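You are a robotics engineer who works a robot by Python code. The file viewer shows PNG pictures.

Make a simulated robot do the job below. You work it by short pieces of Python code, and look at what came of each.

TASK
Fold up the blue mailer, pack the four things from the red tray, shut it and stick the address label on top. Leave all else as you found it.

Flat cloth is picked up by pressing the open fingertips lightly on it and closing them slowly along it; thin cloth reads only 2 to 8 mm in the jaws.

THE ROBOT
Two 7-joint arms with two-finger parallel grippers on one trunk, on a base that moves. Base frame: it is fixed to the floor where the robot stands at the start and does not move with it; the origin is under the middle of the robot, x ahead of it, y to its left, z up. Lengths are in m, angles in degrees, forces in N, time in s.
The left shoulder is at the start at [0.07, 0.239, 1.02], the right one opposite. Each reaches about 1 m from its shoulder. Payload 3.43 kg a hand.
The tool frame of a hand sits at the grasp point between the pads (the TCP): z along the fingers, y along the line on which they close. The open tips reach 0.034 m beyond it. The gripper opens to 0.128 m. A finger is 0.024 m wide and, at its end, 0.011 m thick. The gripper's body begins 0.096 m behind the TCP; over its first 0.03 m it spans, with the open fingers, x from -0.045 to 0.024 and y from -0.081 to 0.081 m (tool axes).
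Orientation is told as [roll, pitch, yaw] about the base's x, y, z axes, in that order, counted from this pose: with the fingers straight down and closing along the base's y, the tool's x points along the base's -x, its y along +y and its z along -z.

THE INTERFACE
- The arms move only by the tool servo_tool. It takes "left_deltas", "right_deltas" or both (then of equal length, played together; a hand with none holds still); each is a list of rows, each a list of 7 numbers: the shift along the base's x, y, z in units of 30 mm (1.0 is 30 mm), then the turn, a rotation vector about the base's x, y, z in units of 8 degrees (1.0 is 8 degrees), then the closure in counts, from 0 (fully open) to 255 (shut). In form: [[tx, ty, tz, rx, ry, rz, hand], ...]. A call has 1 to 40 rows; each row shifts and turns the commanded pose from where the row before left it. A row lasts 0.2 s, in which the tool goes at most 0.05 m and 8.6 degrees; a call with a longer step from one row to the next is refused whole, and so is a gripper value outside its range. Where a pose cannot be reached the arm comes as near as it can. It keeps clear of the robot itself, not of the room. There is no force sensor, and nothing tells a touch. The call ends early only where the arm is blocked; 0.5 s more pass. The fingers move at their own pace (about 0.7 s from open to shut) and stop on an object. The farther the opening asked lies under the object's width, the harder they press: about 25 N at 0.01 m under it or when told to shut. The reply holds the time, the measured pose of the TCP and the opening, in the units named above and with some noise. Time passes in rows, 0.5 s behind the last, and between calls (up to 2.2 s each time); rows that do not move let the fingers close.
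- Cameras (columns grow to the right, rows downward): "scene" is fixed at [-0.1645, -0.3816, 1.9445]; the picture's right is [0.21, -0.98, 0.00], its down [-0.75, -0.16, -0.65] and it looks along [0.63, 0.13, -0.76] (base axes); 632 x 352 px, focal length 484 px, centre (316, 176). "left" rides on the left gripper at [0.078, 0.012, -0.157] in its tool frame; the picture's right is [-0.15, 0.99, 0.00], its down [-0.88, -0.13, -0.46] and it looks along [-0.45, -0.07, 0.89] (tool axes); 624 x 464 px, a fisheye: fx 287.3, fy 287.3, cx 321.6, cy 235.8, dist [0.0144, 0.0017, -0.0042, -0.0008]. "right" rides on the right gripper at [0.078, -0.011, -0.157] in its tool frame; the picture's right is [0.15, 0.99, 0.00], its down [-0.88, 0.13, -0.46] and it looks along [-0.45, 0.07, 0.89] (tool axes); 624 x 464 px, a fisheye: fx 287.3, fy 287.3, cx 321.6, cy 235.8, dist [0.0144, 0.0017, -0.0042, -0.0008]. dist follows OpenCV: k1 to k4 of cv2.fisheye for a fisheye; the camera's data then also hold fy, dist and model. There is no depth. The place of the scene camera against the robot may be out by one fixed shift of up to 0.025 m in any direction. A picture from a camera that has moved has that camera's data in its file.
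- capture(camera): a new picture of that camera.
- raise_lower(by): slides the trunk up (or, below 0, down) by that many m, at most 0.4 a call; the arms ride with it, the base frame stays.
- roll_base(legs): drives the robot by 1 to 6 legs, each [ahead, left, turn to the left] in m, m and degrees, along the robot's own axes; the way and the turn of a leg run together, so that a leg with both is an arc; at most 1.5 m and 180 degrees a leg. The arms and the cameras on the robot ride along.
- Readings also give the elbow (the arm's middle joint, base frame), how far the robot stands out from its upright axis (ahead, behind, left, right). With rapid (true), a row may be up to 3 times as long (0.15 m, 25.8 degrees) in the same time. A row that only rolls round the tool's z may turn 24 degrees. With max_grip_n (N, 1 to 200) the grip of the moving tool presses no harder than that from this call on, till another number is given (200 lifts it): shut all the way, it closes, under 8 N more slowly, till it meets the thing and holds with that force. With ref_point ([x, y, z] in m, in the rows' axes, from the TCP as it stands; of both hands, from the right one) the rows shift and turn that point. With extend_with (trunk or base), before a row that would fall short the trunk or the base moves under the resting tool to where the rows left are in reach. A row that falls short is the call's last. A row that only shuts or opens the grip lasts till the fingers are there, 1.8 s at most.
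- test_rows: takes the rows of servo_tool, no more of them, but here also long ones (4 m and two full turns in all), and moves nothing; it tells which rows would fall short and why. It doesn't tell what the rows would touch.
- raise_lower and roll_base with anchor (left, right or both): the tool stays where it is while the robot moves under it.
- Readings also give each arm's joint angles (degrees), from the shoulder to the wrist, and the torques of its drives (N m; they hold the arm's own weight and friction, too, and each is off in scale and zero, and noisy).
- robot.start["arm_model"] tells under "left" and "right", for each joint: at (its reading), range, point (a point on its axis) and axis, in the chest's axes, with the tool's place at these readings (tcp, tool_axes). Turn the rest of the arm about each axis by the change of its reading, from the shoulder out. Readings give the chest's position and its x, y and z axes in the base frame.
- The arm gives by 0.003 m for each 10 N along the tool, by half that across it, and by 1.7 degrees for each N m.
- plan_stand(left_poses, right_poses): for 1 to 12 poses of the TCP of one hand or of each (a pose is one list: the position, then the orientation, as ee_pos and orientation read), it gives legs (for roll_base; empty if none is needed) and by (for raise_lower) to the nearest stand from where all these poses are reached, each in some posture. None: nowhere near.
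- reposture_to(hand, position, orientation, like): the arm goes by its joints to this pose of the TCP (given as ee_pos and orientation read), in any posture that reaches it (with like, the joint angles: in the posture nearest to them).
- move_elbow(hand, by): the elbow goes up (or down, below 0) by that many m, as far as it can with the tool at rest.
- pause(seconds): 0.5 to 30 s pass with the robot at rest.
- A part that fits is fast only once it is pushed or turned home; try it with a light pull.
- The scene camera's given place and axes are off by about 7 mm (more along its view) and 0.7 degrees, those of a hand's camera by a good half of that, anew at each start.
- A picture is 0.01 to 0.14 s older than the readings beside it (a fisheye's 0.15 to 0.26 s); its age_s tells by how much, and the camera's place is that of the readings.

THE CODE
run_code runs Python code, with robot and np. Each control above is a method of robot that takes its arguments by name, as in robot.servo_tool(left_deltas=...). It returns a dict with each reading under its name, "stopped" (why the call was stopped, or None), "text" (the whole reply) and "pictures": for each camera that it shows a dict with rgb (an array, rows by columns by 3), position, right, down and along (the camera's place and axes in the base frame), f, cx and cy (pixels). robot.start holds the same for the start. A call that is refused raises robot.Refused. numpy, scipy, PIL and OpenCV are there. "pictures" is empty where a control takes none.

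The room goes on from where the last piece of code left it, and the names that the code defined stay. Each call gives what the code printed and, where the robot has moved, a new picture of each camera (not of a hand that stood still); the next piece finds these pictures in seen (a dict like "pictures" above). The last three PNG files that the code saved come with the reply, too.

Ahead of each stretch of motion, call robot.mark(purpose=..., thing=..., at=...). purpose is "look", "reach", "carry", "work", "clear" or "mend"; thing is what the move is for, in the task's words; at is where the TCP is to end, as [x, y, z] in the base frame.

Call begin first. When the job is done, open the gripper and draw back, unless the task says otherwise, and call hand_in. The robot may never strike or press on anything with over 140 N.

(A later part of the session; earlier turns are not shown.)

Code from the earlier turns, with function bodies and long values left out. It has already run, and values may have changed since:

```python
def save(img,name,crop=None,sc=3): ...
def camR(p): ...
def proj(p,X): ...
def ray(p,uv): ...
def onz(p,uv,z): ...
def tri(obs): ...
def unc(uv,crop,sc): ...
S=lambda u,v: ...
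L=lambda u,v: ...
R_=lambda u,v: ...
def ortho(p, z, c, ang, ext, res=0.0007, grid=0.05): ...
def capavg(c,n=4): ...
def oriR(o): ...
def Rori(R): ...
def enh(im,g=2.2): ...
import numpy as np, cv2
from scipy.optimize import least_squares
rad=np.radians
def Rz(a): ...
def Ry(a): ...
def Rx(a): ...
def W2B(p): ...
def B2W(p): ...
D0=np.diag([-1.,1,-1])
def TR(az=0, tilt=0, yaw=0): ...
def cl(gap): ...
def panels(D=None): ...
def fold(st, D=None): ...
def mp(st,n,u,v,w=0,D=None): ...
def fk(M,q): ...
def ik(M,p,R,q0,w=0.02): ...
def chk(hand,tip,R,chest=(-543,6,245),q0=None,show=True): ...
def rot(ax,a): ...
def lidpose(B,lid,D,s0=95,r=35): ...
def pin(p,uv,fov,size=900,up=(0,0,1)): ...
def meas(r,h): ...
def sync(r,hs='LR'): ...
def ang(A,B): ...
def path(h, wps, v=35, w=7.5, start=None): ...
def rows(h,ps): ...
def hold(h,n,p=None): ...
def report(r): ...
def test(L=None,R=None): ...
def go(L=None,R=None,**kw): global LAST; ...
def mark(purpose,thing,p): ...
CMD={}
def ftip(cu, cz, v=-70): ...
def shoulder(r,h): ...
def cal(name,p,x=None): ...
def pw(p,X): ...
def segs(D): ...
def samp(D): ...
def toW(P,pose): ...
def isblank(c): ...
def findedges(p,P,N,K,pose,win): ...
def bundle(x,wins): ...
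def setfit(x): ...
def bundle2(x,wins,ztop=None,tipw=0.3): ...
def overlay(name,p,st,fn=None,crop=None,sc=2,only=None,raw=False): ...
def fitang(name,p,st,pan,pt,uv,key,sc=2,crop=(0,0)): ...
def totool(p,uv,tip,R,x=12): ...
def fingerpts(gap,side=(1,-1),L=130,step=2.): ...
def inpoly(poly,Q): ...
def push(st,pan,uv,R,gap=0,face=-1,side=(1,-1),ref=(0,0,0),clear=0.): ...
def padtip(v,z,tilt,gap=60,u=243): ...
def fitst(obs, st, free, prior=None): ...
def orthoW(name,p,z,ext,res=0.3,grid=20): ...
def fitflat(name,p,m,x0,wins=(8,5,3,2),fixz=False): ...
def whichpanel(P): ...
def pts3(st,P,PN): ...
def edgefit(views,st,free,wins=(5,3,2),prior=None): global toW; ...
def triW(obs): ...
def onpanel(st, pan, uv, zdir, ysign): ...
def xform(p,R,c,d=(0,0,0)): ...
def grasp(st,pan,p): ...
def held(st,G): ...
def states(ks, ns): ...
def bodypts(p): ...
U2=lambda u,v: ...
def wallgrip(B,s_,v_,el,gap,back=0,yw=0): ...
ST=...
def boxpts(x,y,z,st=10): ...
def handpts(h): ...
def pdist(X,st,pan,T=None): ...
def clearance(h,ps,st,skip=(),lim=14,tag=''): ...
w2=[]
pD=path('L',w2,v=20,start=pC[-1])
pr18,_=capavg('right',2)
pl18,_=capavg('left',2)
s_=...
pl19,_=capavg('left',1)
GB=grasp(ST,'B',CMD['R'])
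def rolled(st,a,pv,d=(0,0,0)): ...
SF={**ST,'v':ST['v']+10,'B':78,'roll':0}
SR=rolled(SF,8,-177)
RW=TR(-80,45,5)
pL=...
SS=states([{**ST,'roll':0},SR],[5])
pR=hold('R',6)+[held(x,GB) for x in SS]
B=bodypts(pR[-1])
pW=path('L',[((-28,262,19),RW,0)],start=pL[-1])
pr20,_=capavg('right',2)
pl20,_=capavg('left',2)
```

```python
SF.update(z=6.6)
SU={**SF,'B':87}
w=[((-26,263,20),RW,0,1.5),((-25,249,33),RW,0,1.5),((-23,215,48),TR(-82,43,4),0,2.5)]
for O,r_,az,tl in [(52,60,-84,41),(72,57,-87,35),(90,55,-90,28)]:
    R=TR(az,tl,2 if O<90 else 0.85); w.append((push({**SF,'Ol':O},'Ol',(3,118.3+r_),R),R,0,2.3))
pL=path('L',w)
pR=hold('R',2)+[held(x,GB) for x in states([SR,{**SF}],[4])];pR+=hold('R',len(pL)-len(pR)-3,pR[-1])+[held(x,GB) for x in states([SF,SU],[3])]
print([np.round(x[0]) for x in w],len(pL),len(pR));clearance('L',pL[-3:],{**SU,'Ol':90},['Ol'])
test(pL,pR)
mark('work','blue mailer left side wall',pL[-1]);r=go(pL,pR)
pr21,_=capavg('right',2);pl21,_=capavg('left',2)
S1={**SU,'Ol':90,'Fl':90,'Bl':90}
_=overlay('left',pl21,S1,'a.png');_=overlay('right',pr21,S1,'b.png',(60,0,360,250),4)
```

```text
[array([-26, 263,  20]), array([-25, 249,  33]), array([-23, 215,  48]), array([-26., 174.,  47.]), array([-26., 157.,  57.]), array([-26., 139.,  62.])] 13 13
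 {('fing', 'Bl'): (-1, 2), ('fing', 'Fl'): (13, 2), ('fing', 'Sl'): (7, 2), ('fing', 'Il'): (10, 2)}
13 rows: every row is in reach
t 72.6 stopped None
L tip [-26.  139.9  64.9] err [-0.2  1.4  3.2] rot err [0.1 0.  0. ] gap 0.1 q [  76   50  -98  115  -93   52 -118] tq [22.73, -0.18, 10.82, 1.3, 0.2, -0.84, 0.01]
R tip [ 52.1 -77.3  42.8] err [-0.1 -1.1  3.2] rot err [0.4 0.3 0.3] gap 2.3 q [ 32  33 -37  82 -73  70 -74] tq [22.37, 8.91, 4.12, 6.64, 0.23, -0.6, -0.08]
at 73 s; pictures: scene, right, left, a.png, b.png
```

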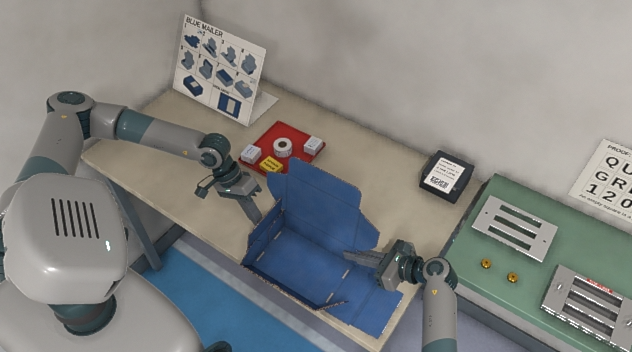

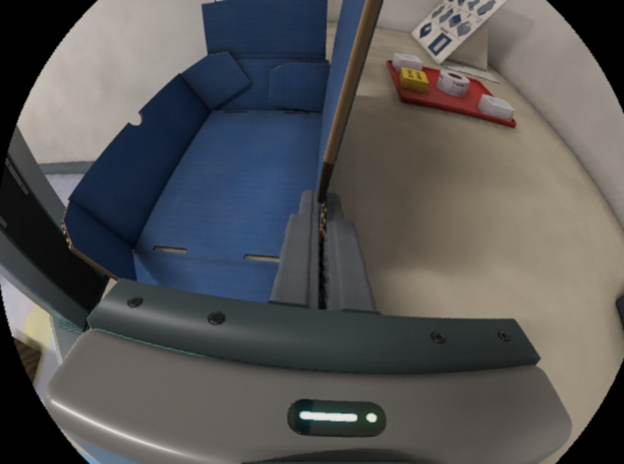

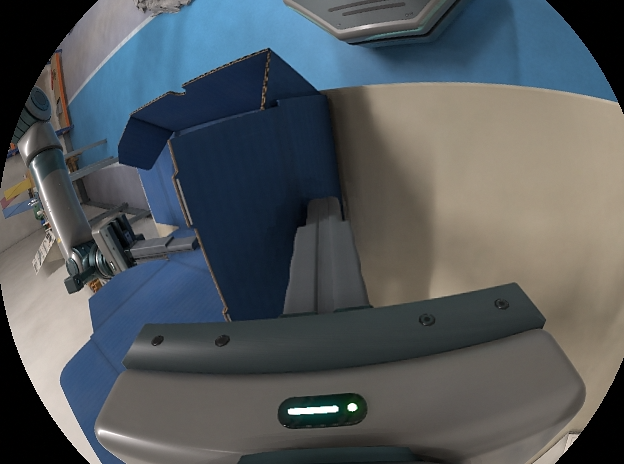

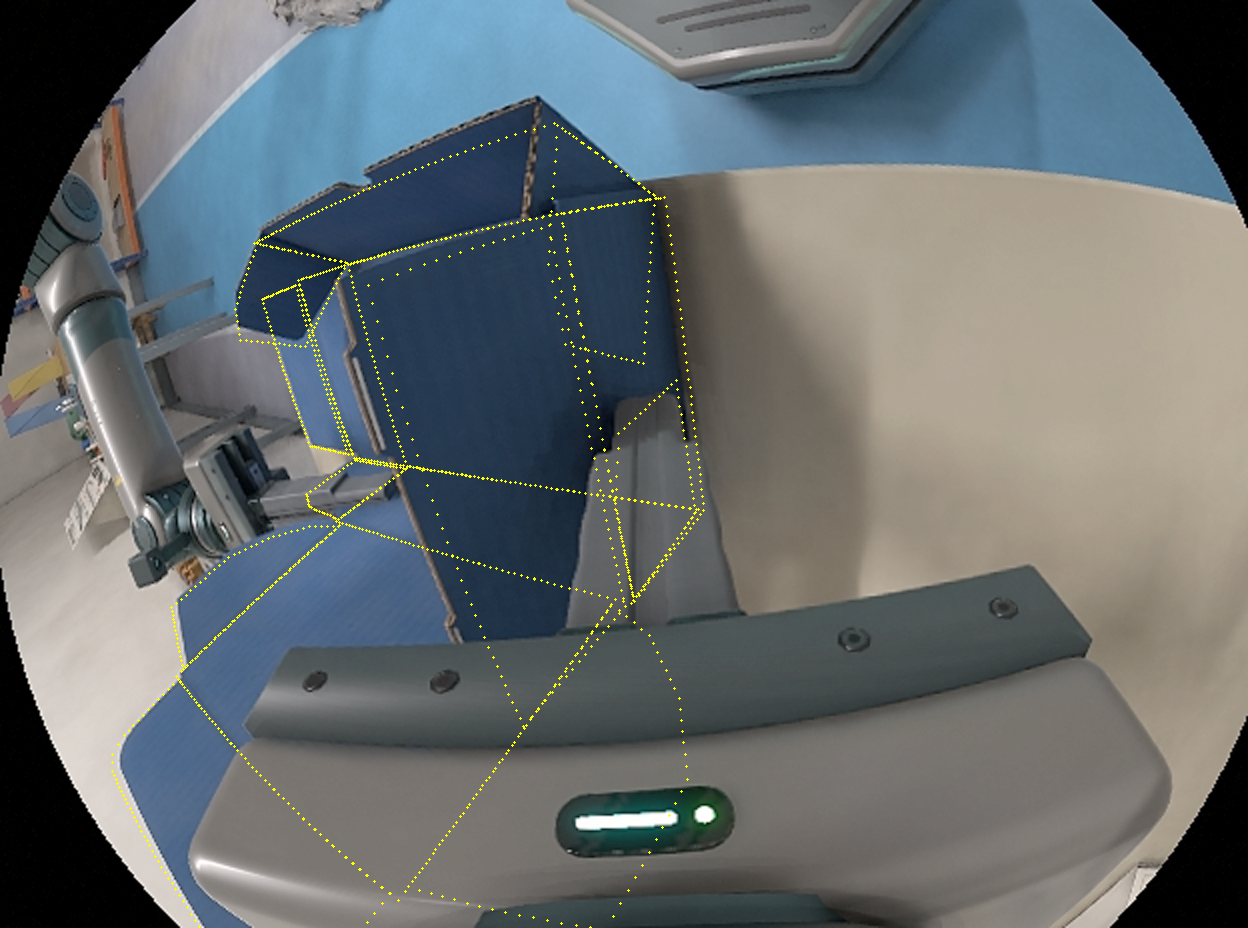

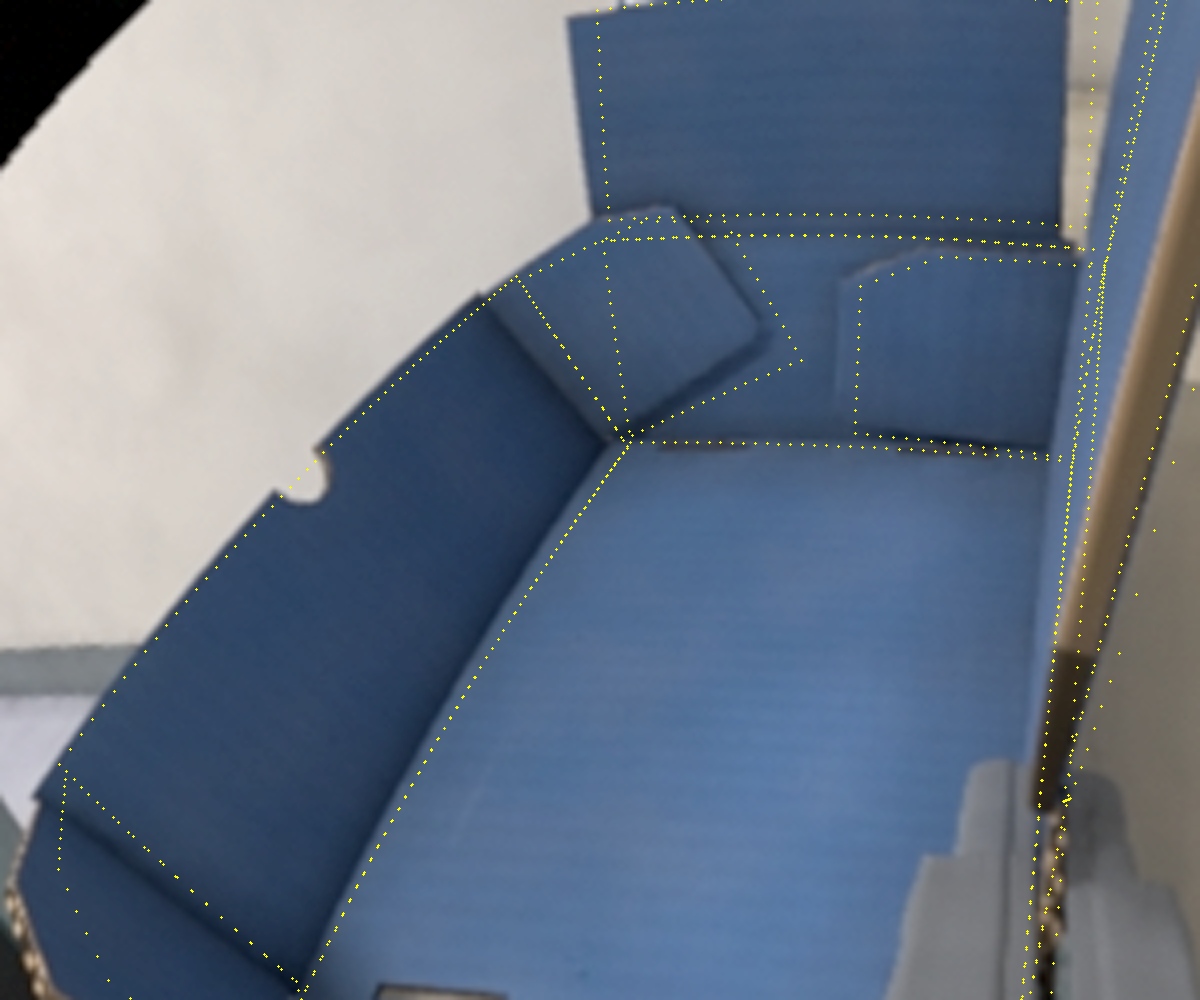

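```python
c=(60,0);U4=lambda u,v:unc((u,v),c,4)
obs=[('right',pr21,'Il',(-70.9,269.1,1.4),U4(567,17)),('right',pr21,'F',(-149.1,115),U4(481,293)),('right',pr21,'F',(-149.1,-115),U4(37,797)),('right',pr21,'base',(-75,113.6,1.4),U4(603,443)),('right',pr21,'base',(-75,-113.6,1.4),U4(298,992)),
('right',pr21,'Bl',(79.4,187.2),U4(835,432)),('right',pr21,'Bl',(132,187.2),U4(839,278)),
('left',pl21,'F',(-149.1,115),U2(538,98)),('left',pl21,'Il',(-70.9,269.1),U2(339,281)),('left',pl21,'Ol',(-76.4,118.3,-1.4),U2(657,195)),('left',pl21,'Ol',(-76.4,193.2,-1.4),U2(552,199)),('left',pl21,'Ir',(70.9,-269.1,1.4),U2(310,445)),('left',pl21,'Dr',(271.5,-171),U2(176,605))]
S1=fitst(obs,{**S1,'F':58,'Sl':2,'Il':2},['u','v','yaw','roll','z','pitch','F','Ol','Sl','lid'],prior={'roll':.5,'z':.7,'pitch':1})
_=overlay('left',pl21,S1,'a.png');_=overlay('right',pr21,S1,'b.png',(60,0,360,250),4)
```

```text
{'u': -30.2, 'v': 7.4, 'yaw': 1.8, 'roll': 0.6, 'z': 6.3, 'pitch': 0.6, 'F': 59.7, 'Ol': 88.5, 'Sl': 4.7, 'lid': -3.1} [ 0.9 -1.1  0.3 -1.6 -1.1 -0.6  2.   0.7  0.4  1.   0.8  0.5  1.2  2.1  0.4 -0.3 -0.9 -1.8 -0.5 -4.5  0.3  1.   0.6  0.2 -0.6  0.4  1.1 -0.5  0.6]
at 73 s; pictures: a.png, b.png
```

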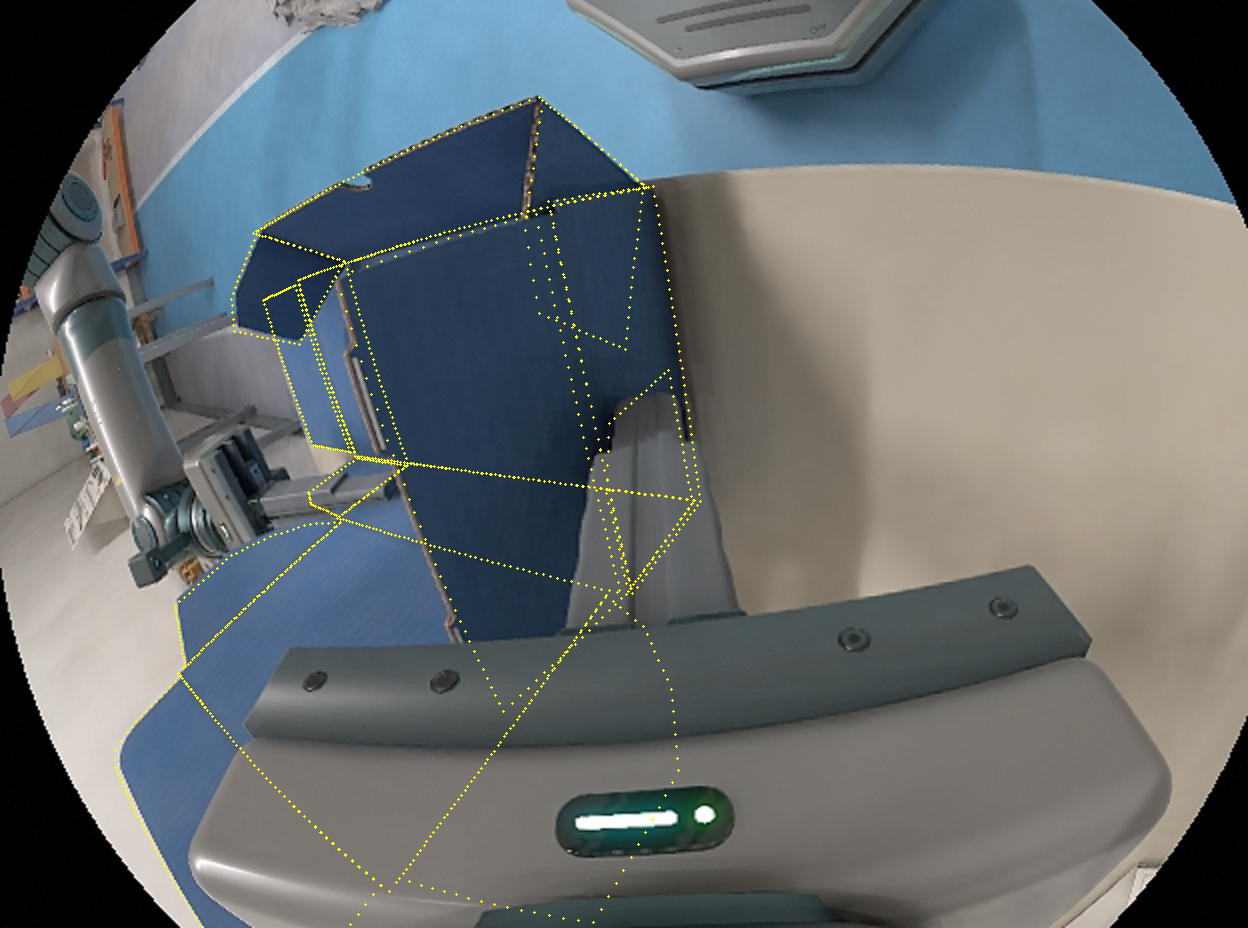

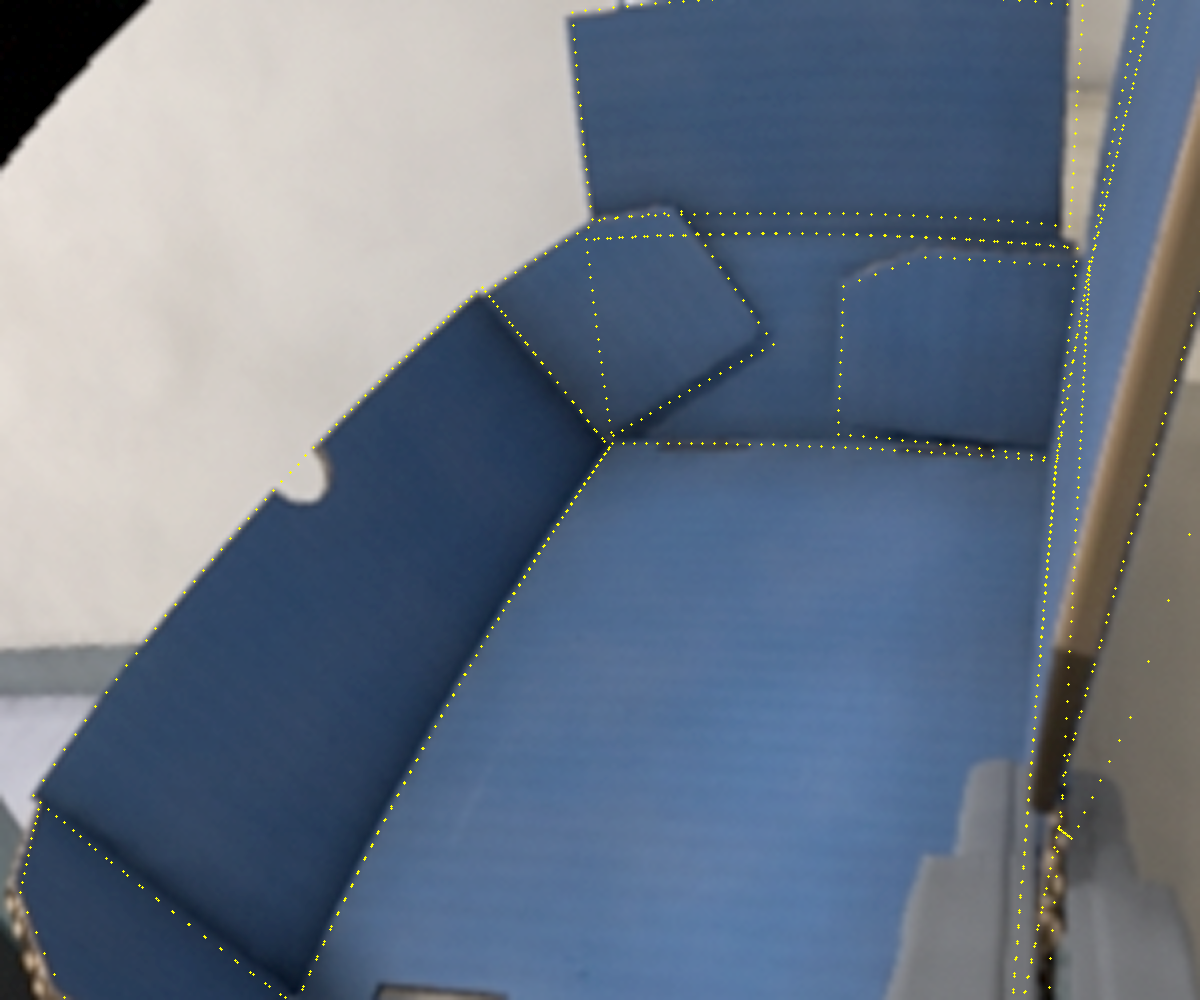

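```python
S1.update(u=-29.5,v=8.3,yaw=1.5,roll=0,pitch=0,z=6.9,Ol=90)
def rollpose(st,m,phi,rho,tau,gap=None,O=90,off=0.5,u0=2):
    # m: 'l' or 'r'; phi = total fold of the two top creases; inner finger on the inner wall at rho
    t=1 if m=='l' else -1; s_={**st,'O'+m:O,'S'+m:phi/2,'I'+m:phi/2}
    R=Rz(st['yaw'])@TR(-90*t,tau,0); g=gap or 50
    for _ in range(6):
        p=push(s_,'I'+m,(u0,t*(200.2+rho)),R,g,side=(-t,),ref=(0,-t*(g/2+5),0))
        if gap: break
        Rp,tp=fold(s_)[1]['O'+m]; e=(p+R@[0,t*g/2,0]-tp)@Rp
        g+=(1.4+off+e[2])/np.cos(rad(tau))
    return (p,R,g)
w=[rollpose(S1,'l',16,20,28,.01,O=84)+(2,),rollpose(S1,'l',40,48,27,40,O=82)+(2,),rollpose(S1,'l',62,51,26,84,O=87)+(2,),rollpose(S1,'l',82,51,24,88)+(1.5,),rollpose(S1,'l',105,50,16)+(2,)]
for x in w: print(np.round(x[0]),round(x[2]),'inner',np.round(x[0]-x[1][:,1]*x[2]/2),'outer',np.round(x[0]+x[1][:,1]*x[2]/2))
pL=path('L',w);clearance('L',pL,S1,['Ol','Sl','Il','Fl','Bl']);test(pL)
```

```text
[-31. 140. 107.] 0 inner [-31. 140. 107.] outer [-31. 140. 107.]
[-31. 136. 119.] 40 inner [-30. 118. 128.] outer [-31. 153. 110.]
[-31. 126.  95.] 84 inner [-30.  89. 113.] outer [-32. 164.  76.]
[-30. 117.  77.] 88 inner [-29.  76.  95.] outer [-31. 157.  59.]
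[-30. 103.  68.] 54 inner [-29.  77.  75.] outer [-31. 128.  60.]
 {}
10 rows: every row is in reach
at 73 s; pictures: scene
```

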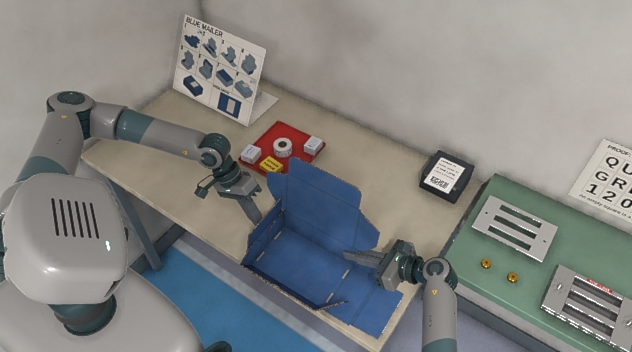

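```python
def rollA(st,m):
    return [rollpose(st,m,16,16,33,.01,O=84)+(2,),rollpose(st,m,44,31,37,70,O=85)+(2.5,),rollpose(st,m,66,37,36,off=5)+(1.8,),rollpose(st,m,86,42,28,off=1)+(1.5,),rollpose(st,m,108,46,17)+(2,)]
w=rollA(S1,'l')
for x in w: print(np.round(x[0]),round(x[2]),'inner',np.round(x[0]-x[1][:,1]*x[2]/2),'outer',np.round(x[0]+x[1][:,1]*x[2]/2))
pL=path('L',w);clearance('L',pL,S1,['Ol','Sl','Il','Fl','Bl']);test(pL)
mark('work','blue mailer left side wall',pL[-1]);r=go(pL)
pr22,_=capavg('right',2);pl22,_=capavg('left',2)
S2={**S1,'Sl':54,'Il':54,'F':80}
_=overlay('left',pl22,S2,'a.png');_=overlay('right',pr22,S2,'b.png',(60,0,360,250),4,raw=True)
```

```text
[-31. 141. 102.] 0 inner [-31. 141. 102.] outer [-31. 141. 102.]
[-31. 145.  90.] 70 inner [-30. 117. 111.] outer [-32. 173.  69.]
[-30. 113.  87.] 48 inner [-30.  94. 102.] outer [-31. 133.  73.]
[-30. 107.  79.] 50 inner [-29.  85.  91.] outer [-31. 129.  67.]
[-30. 105.  67.] 50 inner [-29.  81.  74.] outer [-31. 128.  59.]
 {}
10 rows: every row is in reach
t 75.0 stopped None
L tip [-30.7 105.5  83.7] err [-0.7  0.9 17.1] rot err [-1.9 -0.3  0.1] gap 49.6 q [  81   41  -99  118 -100   61 -102] tq [11.19, -4.42, 0.79, -3.31, -1.37, 0.34, -0.09]
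R tip [ 51.6 -78.2  42.1] err [-0.6 -1.9  2.6] rot err [ 0.3  1.  -0.1] gap 3.0 q [ 32  33 -37  82 -73  70 -74] tq [22.53, 6.71, 4.47, 9.31, 1.12, 0.14, -0.51]
at 75 s; pictures: scene, left, a.png, b.png
```

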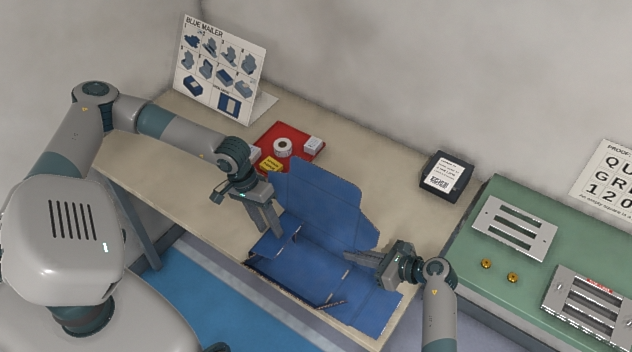

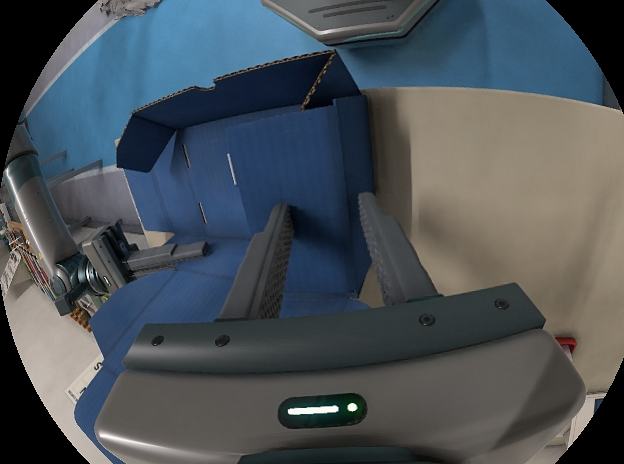

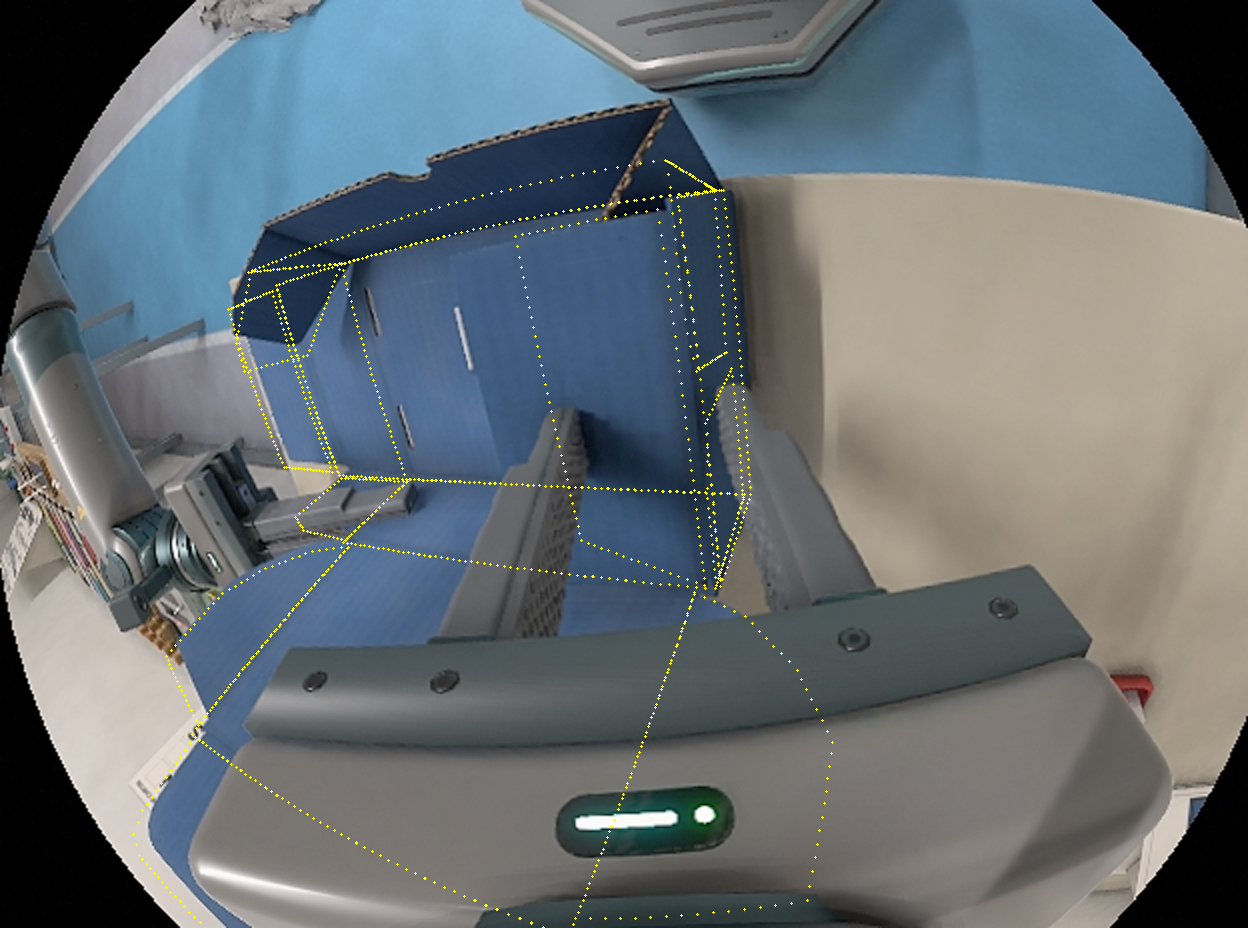

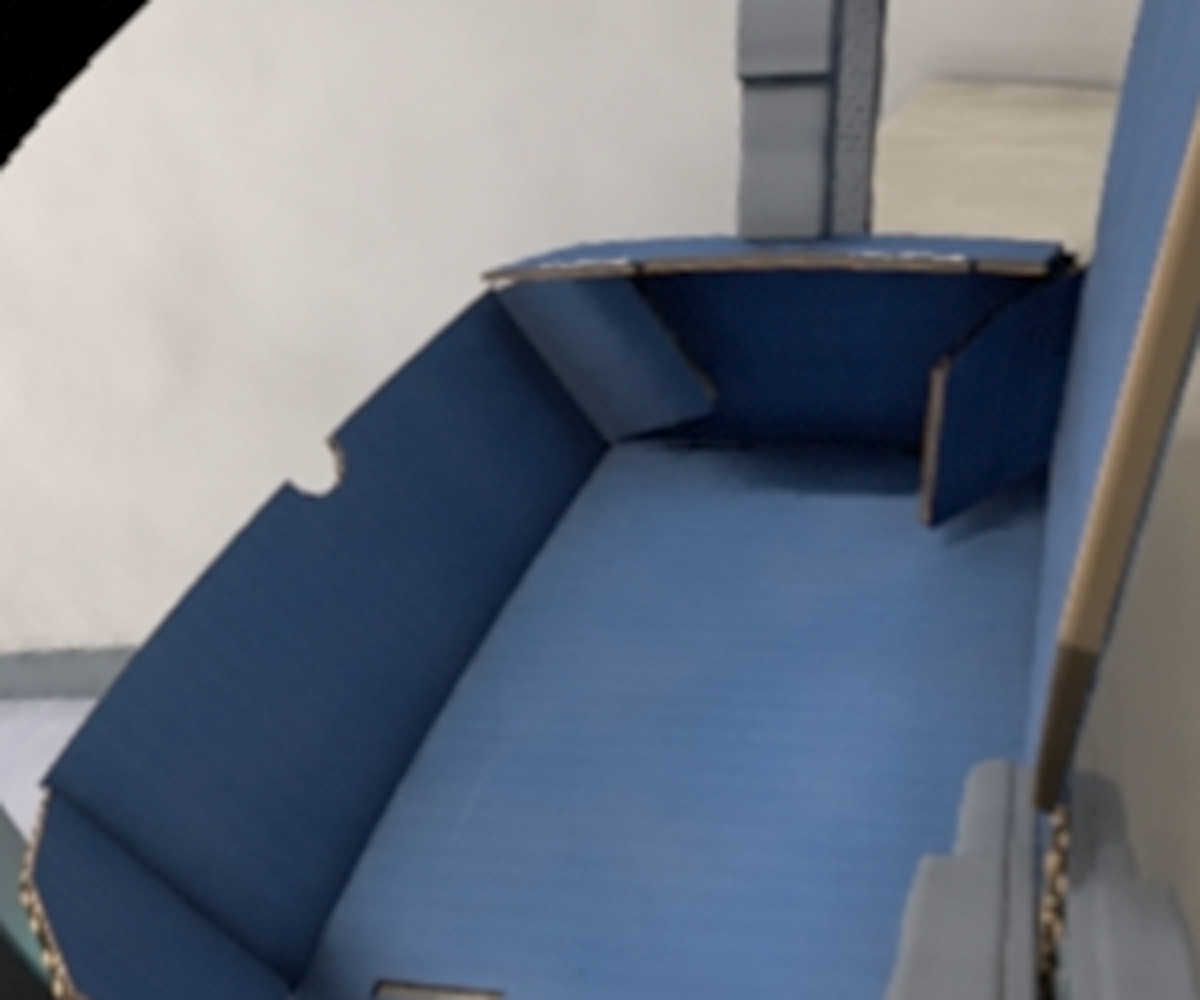

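```python
obs=[('right',pr22,'Il',(-70.9,269.1,0),U4(485,276)),('right',pr22,'Il',(70.9,269.1,0),U4(1046,268)),('right',pr22,'F',(-149.1,115),U4(492,290)),('right',pr22,'F',(-149.1,-115),U4(45,785)),('right',pr22,'base',(-75,113.6,1.4),U4(611,443)),('right',pr22,'base',(-75,-113.6,1.4),U4(293,988)),
('right',pr22,'Bl',(79.4,187.2),U4(927,523)),('right',pr22,'Bl',(132,187.2),U4(939,368)),('right',pr22,'Fl',(-79.4,187.2),U4(712,400)),
('left',pl22,'F',(-149.1,115),U2(669,101)),('left',pl22,'Il',(-70.9,269.1,-1.4),U2(452,254)),('left',pl22,'Ol',(-76.4,118.3,-1.4),U2(733,190)),('left',pl22,'Ol',(-76.4,193.2,-1.4),U2(668,196)),('left',pl22,'Ir',(70.9,-269.1,1.4),U2(287,464)),('left',pl22,'Dr',(271.5,-171),U2(177,652))]
S2=fitst(obs,{**S1,'F':58,'Sl':40,'Il':40,'Fl':110,'Bl':120},['u','v','yaw','roll','z','pitch','F','Ol','Sl','Il','lid','Fl','Bl','B'],prior={'roll':.5,'z':.7,'pitch':1,'Sl':15,'B':2})
_=overlay('left',pl22,S2,'a.png',(150,20,450,320),4);_=overlay('right',pr22,S2,'b.png',(160,30,350,160),7)
V=fold(S2)[0];print(np.round(V['Fl']),np.round(V['Bl']),np.round(V['Il']),np.round(V['Sl']))
```

```text
{'u': -30.8, 'v': 10.3, 'yaw': 1.0, 'roll': 0.6, 'z': 6.4, 'pitch': 0.1, 'F': 59.8, 'Ol': 94.4, 'Sl': 32.3, 'Il': 43.4, 'lid': -2.8, 'Fl': 122.4, 'Bl': 149.4, 'B': 85.7} [ 1.1  0.3  0.6 -0.  -0.4 -1.   0.8 -0.   2.3 -0.4  4.6 -1.6 -0.4  2.2  0.1 -0.3  1.3  1.6 -0.5 -5.7 -1.  -1.3 -0.9 -0.9  0.3  0.7 -1.2 -1.  -3.7
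  1.2  1.2 -0.7  0.1 -0.5 -0.6]
[[-111.  124.   10.]
 [ -57.   86.   40.]
 [ -84.   85.   86.]
 [-107.   97.   86.]
 [-145.  123.   69.]] [[ 44. 127.  10.]
 [  8.  64.  13.]
 [ 12.  63.  65.]
 [ 25.  84.  76.]
 [ 49. 126.  78.]] [[-106.  116.   88.]
 [-102.   49.   99.]
 [  40.   51.   99.]
 [  41.  119.   88.]] [[-106.  121.   82.]
 [-106.  116.   88.]
 [  41.  119.   88.]
 [  41.  123.   82.]]
at 75 s; pictures: a.png, b.png
```

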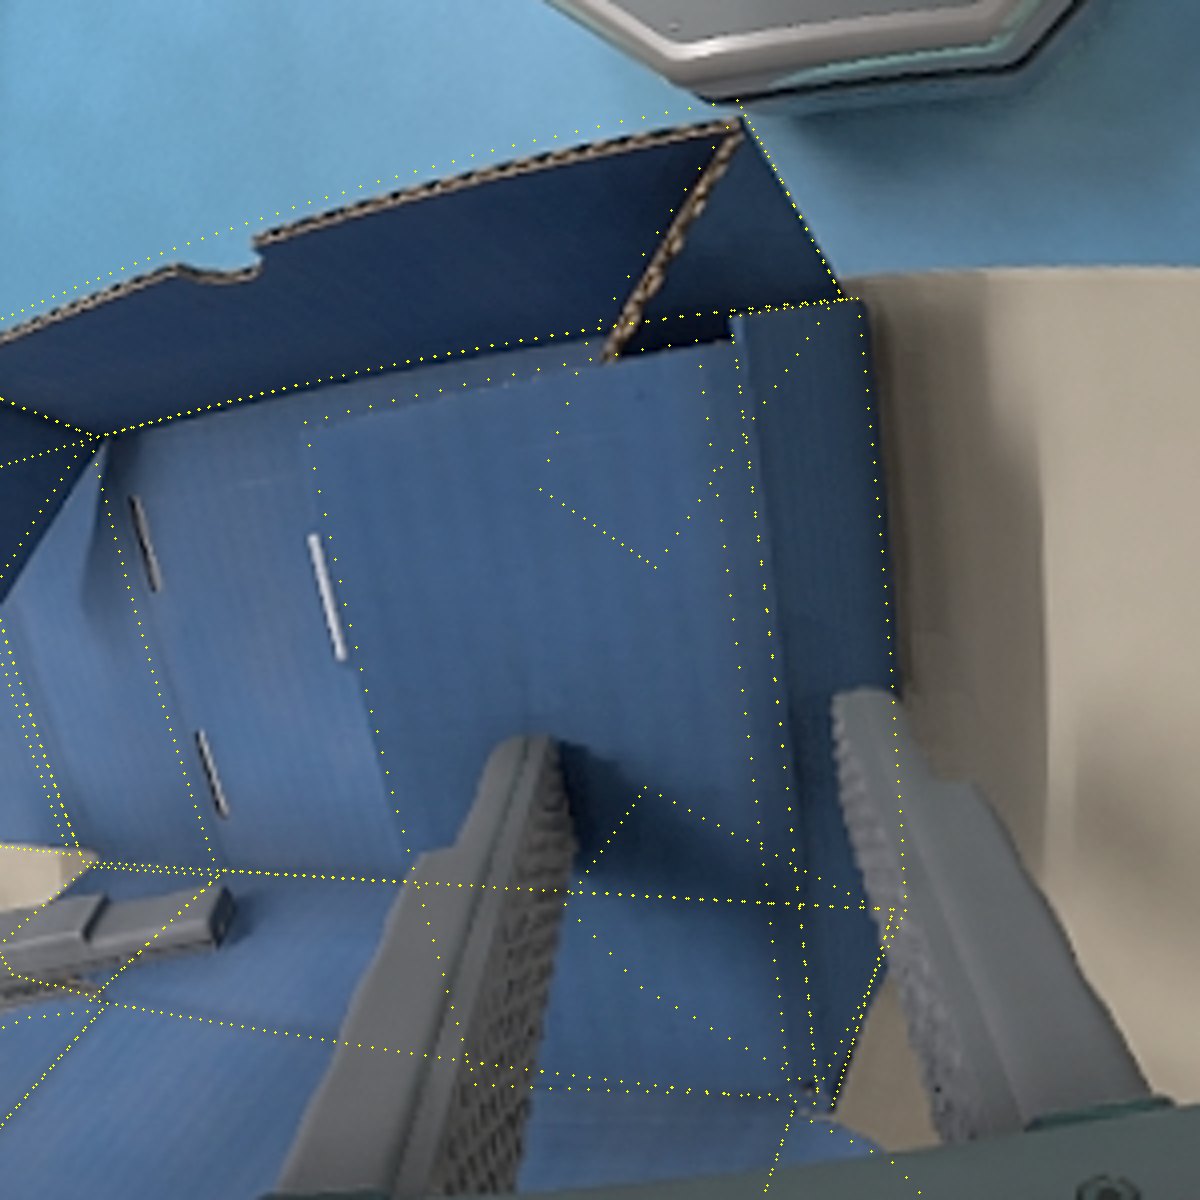

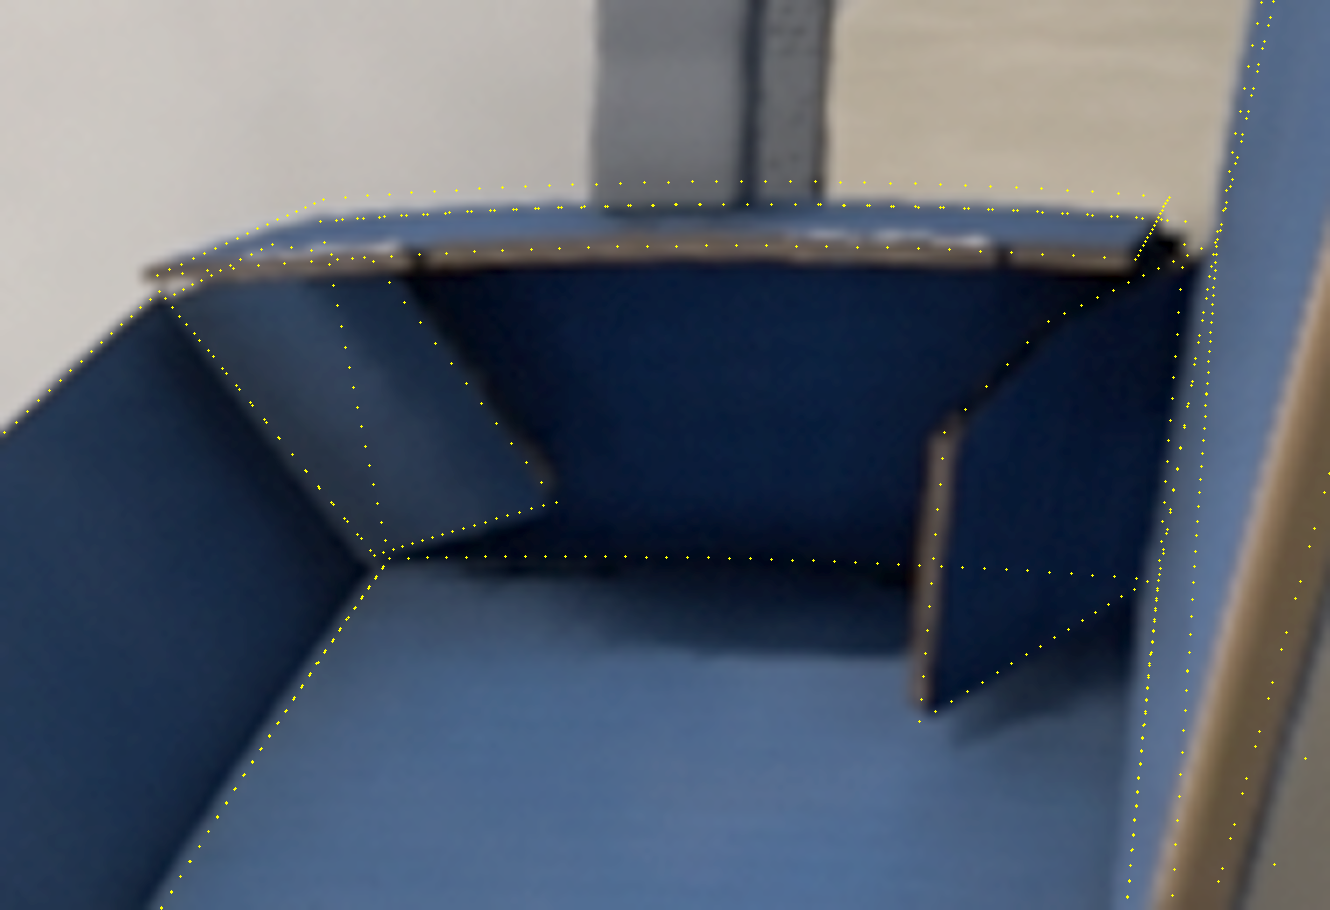

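```python
S3={**S2,'roll':0,'pitch':0,'z':6.8,'u':S2['u']+25,'v':9.5,'yaw':1.2,'Fl':95,'Bl':90,'B':88.5}
def fpose(st,m,phi,rho,Y,tau,g,ui,O=89,share=.45):
    t=1 if m=='l' else -1; s_={**st,'O'+m:O,'S'+m:phi*share,'I'+m:phi*(1-share)}
    R=Rz(st['yaw']+t*Y)@TR(-90*t,tau,0)
    return (push(s_,'I'+m,(ui,t*(200.2+rho)),R,g,side=(-t,),ref=(0,-t*(g/2+5),0)),R,g)
def tobox(st,X): R,t=fold(st)[1]['base'];return (X-t)@R+[0,0,t[2]]
def showf(st,x,t=1): print(np.round(x[0]),round(x[2]),'inner',np.round(tobox(st,x[0]-t*x[1][:,1]*x[2]/2)),'outer',np.round(tobox(st,x[0]+t*x[1][:,1]*x[2]/2)))
Sm={**S3,'u':S2['u']+8}
w=[fpose(Sm,'l',70,42,0,19,52,-3,O=91)+(2,),fpose(S3,'l',62,43,8,21,70,-17)+(2.5,),fpose(S3,'l',62,43,35,19,122,-17),fpose(S3,'l',62,43,60,19,126,-17),fpose(S3,'l',63,43,82,22,124,-17)]
for x in w: showf(S3,x)
pL=path('L',w,w=8.3)
# the right hand slides the box 25 mm away from the robot
b0=held(SU,GB); Rb=fold(SU)[1]['B'][0]; b1=held({**SU,'B':88.5},GB); b1[0]=b1[0]+[25,0,0]
pR=path('R',[tuple(b1)+(5,)])
clearance('L',pL[5:],{**S3,'Ol':89,'Sl':28,'Il':34},['Il'],lim=20);test(pL,pR)
```

```text
[-28. 113.  92.] 52 inner [-20.  79. 101.] outer [-20. 128.  84.]
[-30. 126.  97.] 70 inner [-18.  85. 109.] outer [-27. 149.  84.]
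[-61. 141.  92.] 122 inner [-20.  85. 111.] outer [-86. 179.  72.]
[-81. 122.  92.] 126 inner [-21.  84. 113.] outer [-124.  144.   72.]
[-86.  99.  90.] 124 inner [-22.  83. 113.] outer [-135.   99.   67.]
 {('fing', 'F'): (19, 7), ('fing', 'Fl'): (20, 7)}
14 rows: every row is in reach
at 75 s; pictures: scene
```

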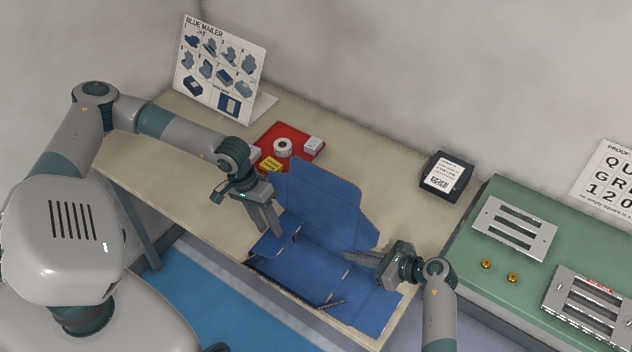

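```python
Sm={**S3,'u':S2['u']}
w=[fpose(Sm,'l',69,41,0,29,55,1,O=90)+(2,),fpose(S3,'l',63,42,4,31,60,-12)+(3,),fpose(S3,'l',63,42,32,22,118,-12),fpose(S3,'l',63,42,60,20,124,-12),fpose(S3,'l',64,42,82,23,122,-12)]
for x in w: showf(S3,x)
pL=path('L',w,w=8.3);pR=hold('R',2)+path('R',[tuple(b1)+(3,)])
clearance('L',pL[5:],{**S3,'Ol':89,'Sl':28,'Il':34},['Il'],lim=20);test(pL,pR)
mark('mend','blue mailer left side wall',pL[-1]);r=go(pL,pR)
pr23,_=capavg('right',2);pl23,_=capavg('left',2)
S4={**S3,'Ol':89,'Sl':29,'Il':35}
_=overlay('left',pl23,S4,'a.png');_=overlay('right',pr23,S4,'b.png',(60,0,360,250),4)
```

```text
[-32. 115.  88.] 55 inner [-24.  82. 102.] outer [-24. 130.  75.]
[-22. 119.  91.] 60 inner [-12.  84. 107.] outer [-16. 136.  76.]
[-52. 140.  87.] 118 inner [-14.  85. 109.] outer [-72. 178.  65.]
[-75. 122.  90.] 124 inner [-16.  85. 111.] outer [-117.  143.   69.]
[-80.  99.  88.] 122 inner [-17.  83. 112.] outer [-128.   99.   64.]
 {('fing', 'F'): (12, 8), ('fing', 'Fl'): (12, 8)}
15 rows: every row is in reach
t 78.6 stopped None
L tip [-81.1  98.7  91.3] err [-1.3 -0.1  3.1] rot err [-0.1 -0.3  0.3] gap 122.2 q [  68   31  -91  140 -136  100    7] tq [20.89, -1.02, 8.36, 1.73, -0.78, -0.37, -0.13]
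R tip [ 75.7 -76.1  41.4] err [-0.6  0.1  1.8] rot err [ 0.2 -0.1  0. ] gap 2.5 q [ 34  32 -37  79 -74  71 -77] tq [23.26, 10.04, 4.98, 7.02, 0.81, -0.03, -0.12]
at 79 s; pictures: scene, right, left, a.png, b.png
```

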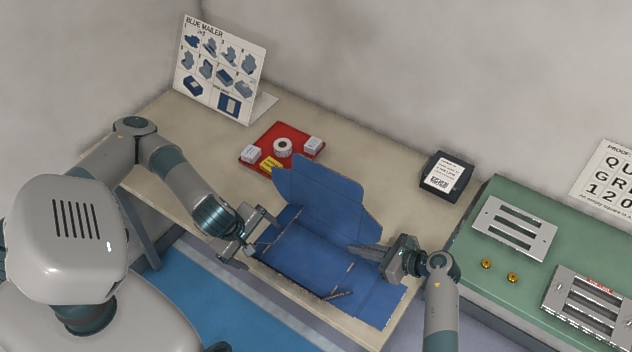

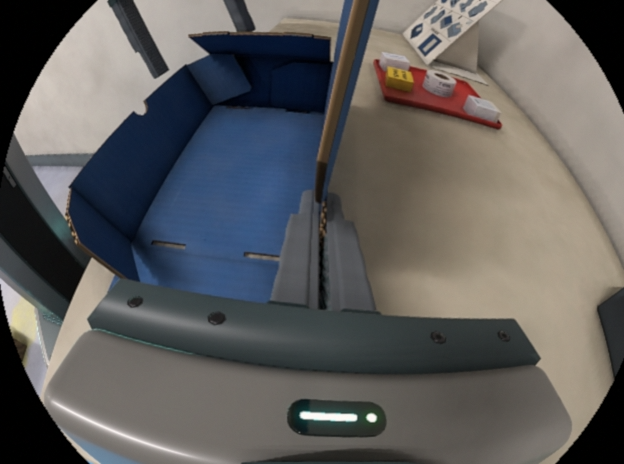

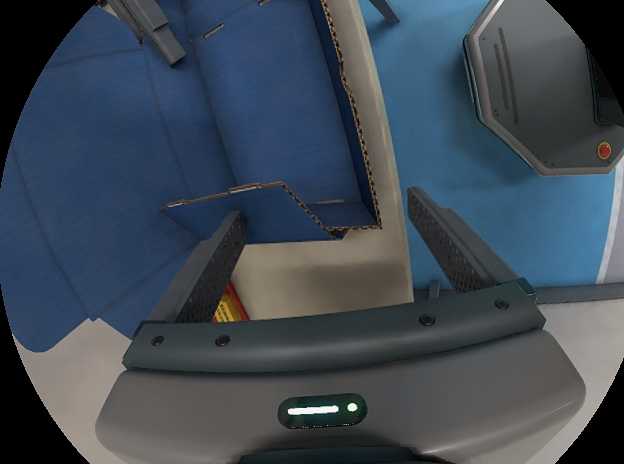

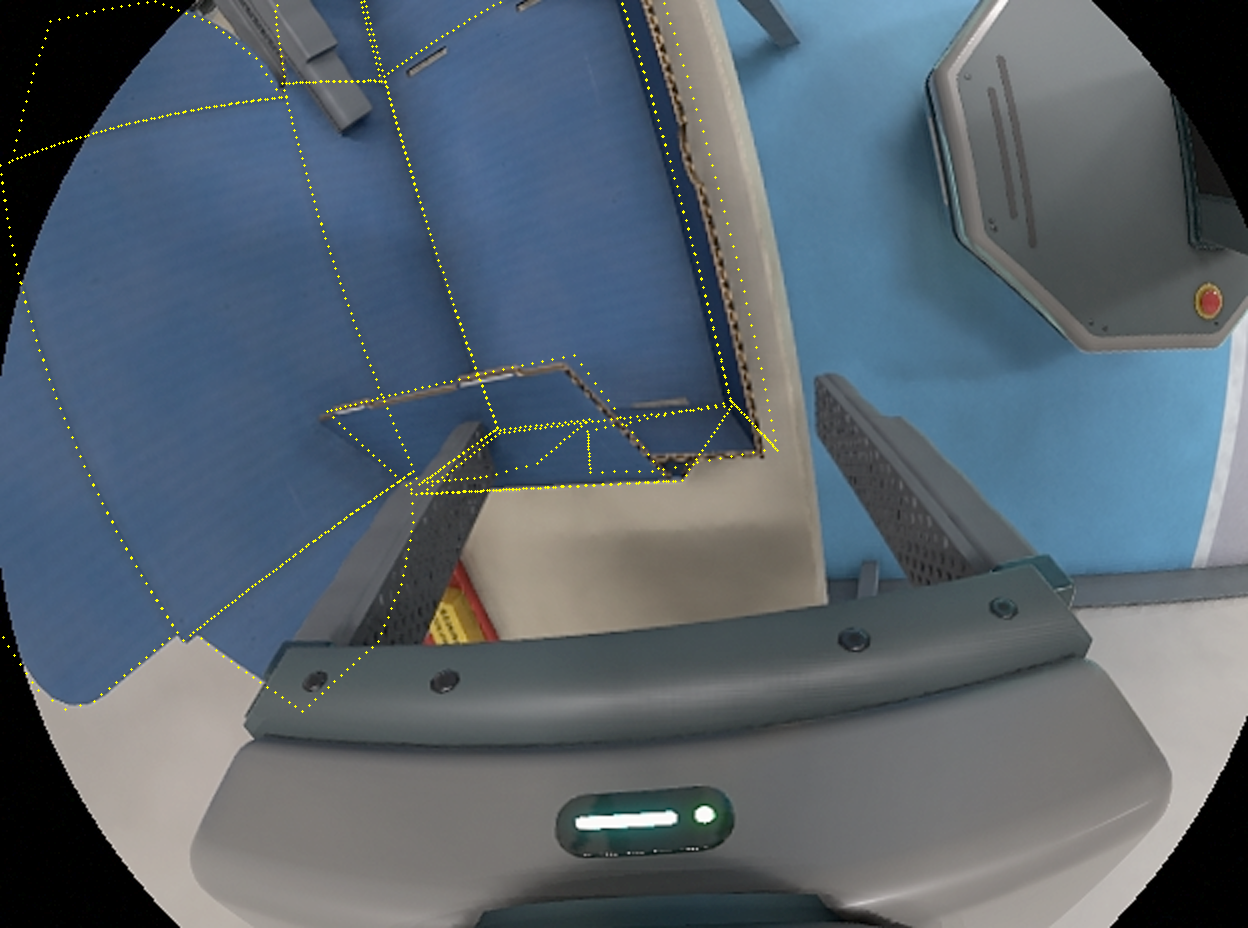

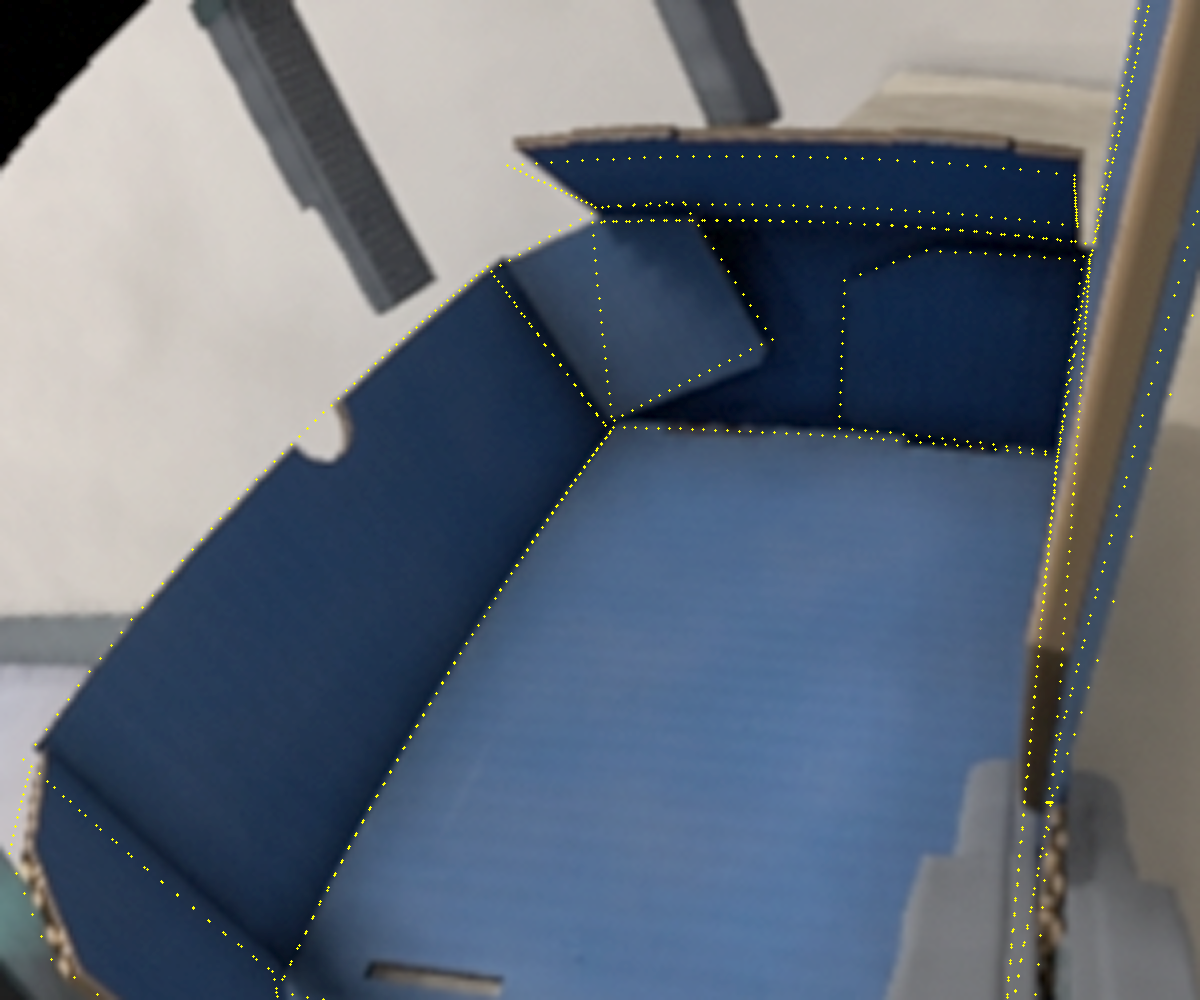

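```python
def fpose2(st,phi,rho,zo,F_,ui=-12,Y=82,O=89.5):
    def f(a):
        p,R,g=fpose(st,'l',phi,rho,Y,a[0],a[1],ui,O=O)
        Rp,tp=fold({**st,'F':F_})[1]['F'];X=(p+fingerpts(g,(1,),20)@R.T-tp)@Rp
        return [X[:,2].max()+1.4,(p+R[:,1]*g/2)[2]-zo]
    a=least_squares(f,[25,80],diff_step=0.02).x
    return fpose(st,'l',phi,rho,Y,a[0],a[1],ui,O=O)
w=[fpose2(S3,66,42,64,74)+(2,),fpose2(S3,70,42,66,87)+(2.5,),fpose2(S3,95,43,56,87)+(3,)]
for x in w: showf(S3,x);print(ang(x[1],Rz(83.2)@D0))
pL=path('L',w);test(pL)
mark('work','blue mailer left side wall',pL[-1]);r=go(pL)
pr24,_=capavg('right',2);pl24,_=capavg('left',2)
S4={**S3,'Ol':89.5,'Sl':43,'Il':52,'F':87,'Fl':90}
_=overlay('left',pl24,S4,'a.png',(120,80,440,320),4);_=overlay('right',pr24,S4,'b.png',(60,0,360,250),4)
```

```text
[-64.  95.  87.] 93 inner [-16.  81. 110.] outer [-96.  92.  64.]
29.77131005095926
[-57.  92.  86.] 78 inner [-16.  79. 107.] outer [-83.  88.  66.]
31.31707239530409
[-57.  85.  71.] 72 inner [-17.  72.  85.] outer [-82.  81.  56.]
24.026387042951406
8 rows: every row is in reach
t 81.0 stopped None
L tip [-57.1  83.6  72.1] err [-0.4 -1.1  1.3] rot err [-0.  -0.2 -0.1] gap 73.4 q [  67   29  -93  134 -138   96    5] tq [20.75, -0.43, 8.21, 1.95, -0.63, -0.23, -0.04]
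R tip [ 76.9 -78.5  41.3] err [ 0.5 -2.2  1.7] rot err [ 0.1 -0.1 -0.3] gap 2.5 q [ 34  32 -37  79 -74  70 -77] tq [23.7, 9.2, 4.07, 7.35, 0.62, 0.33, -0.17]
at 81 s; pictures: scene, left, a.png, b.png
```

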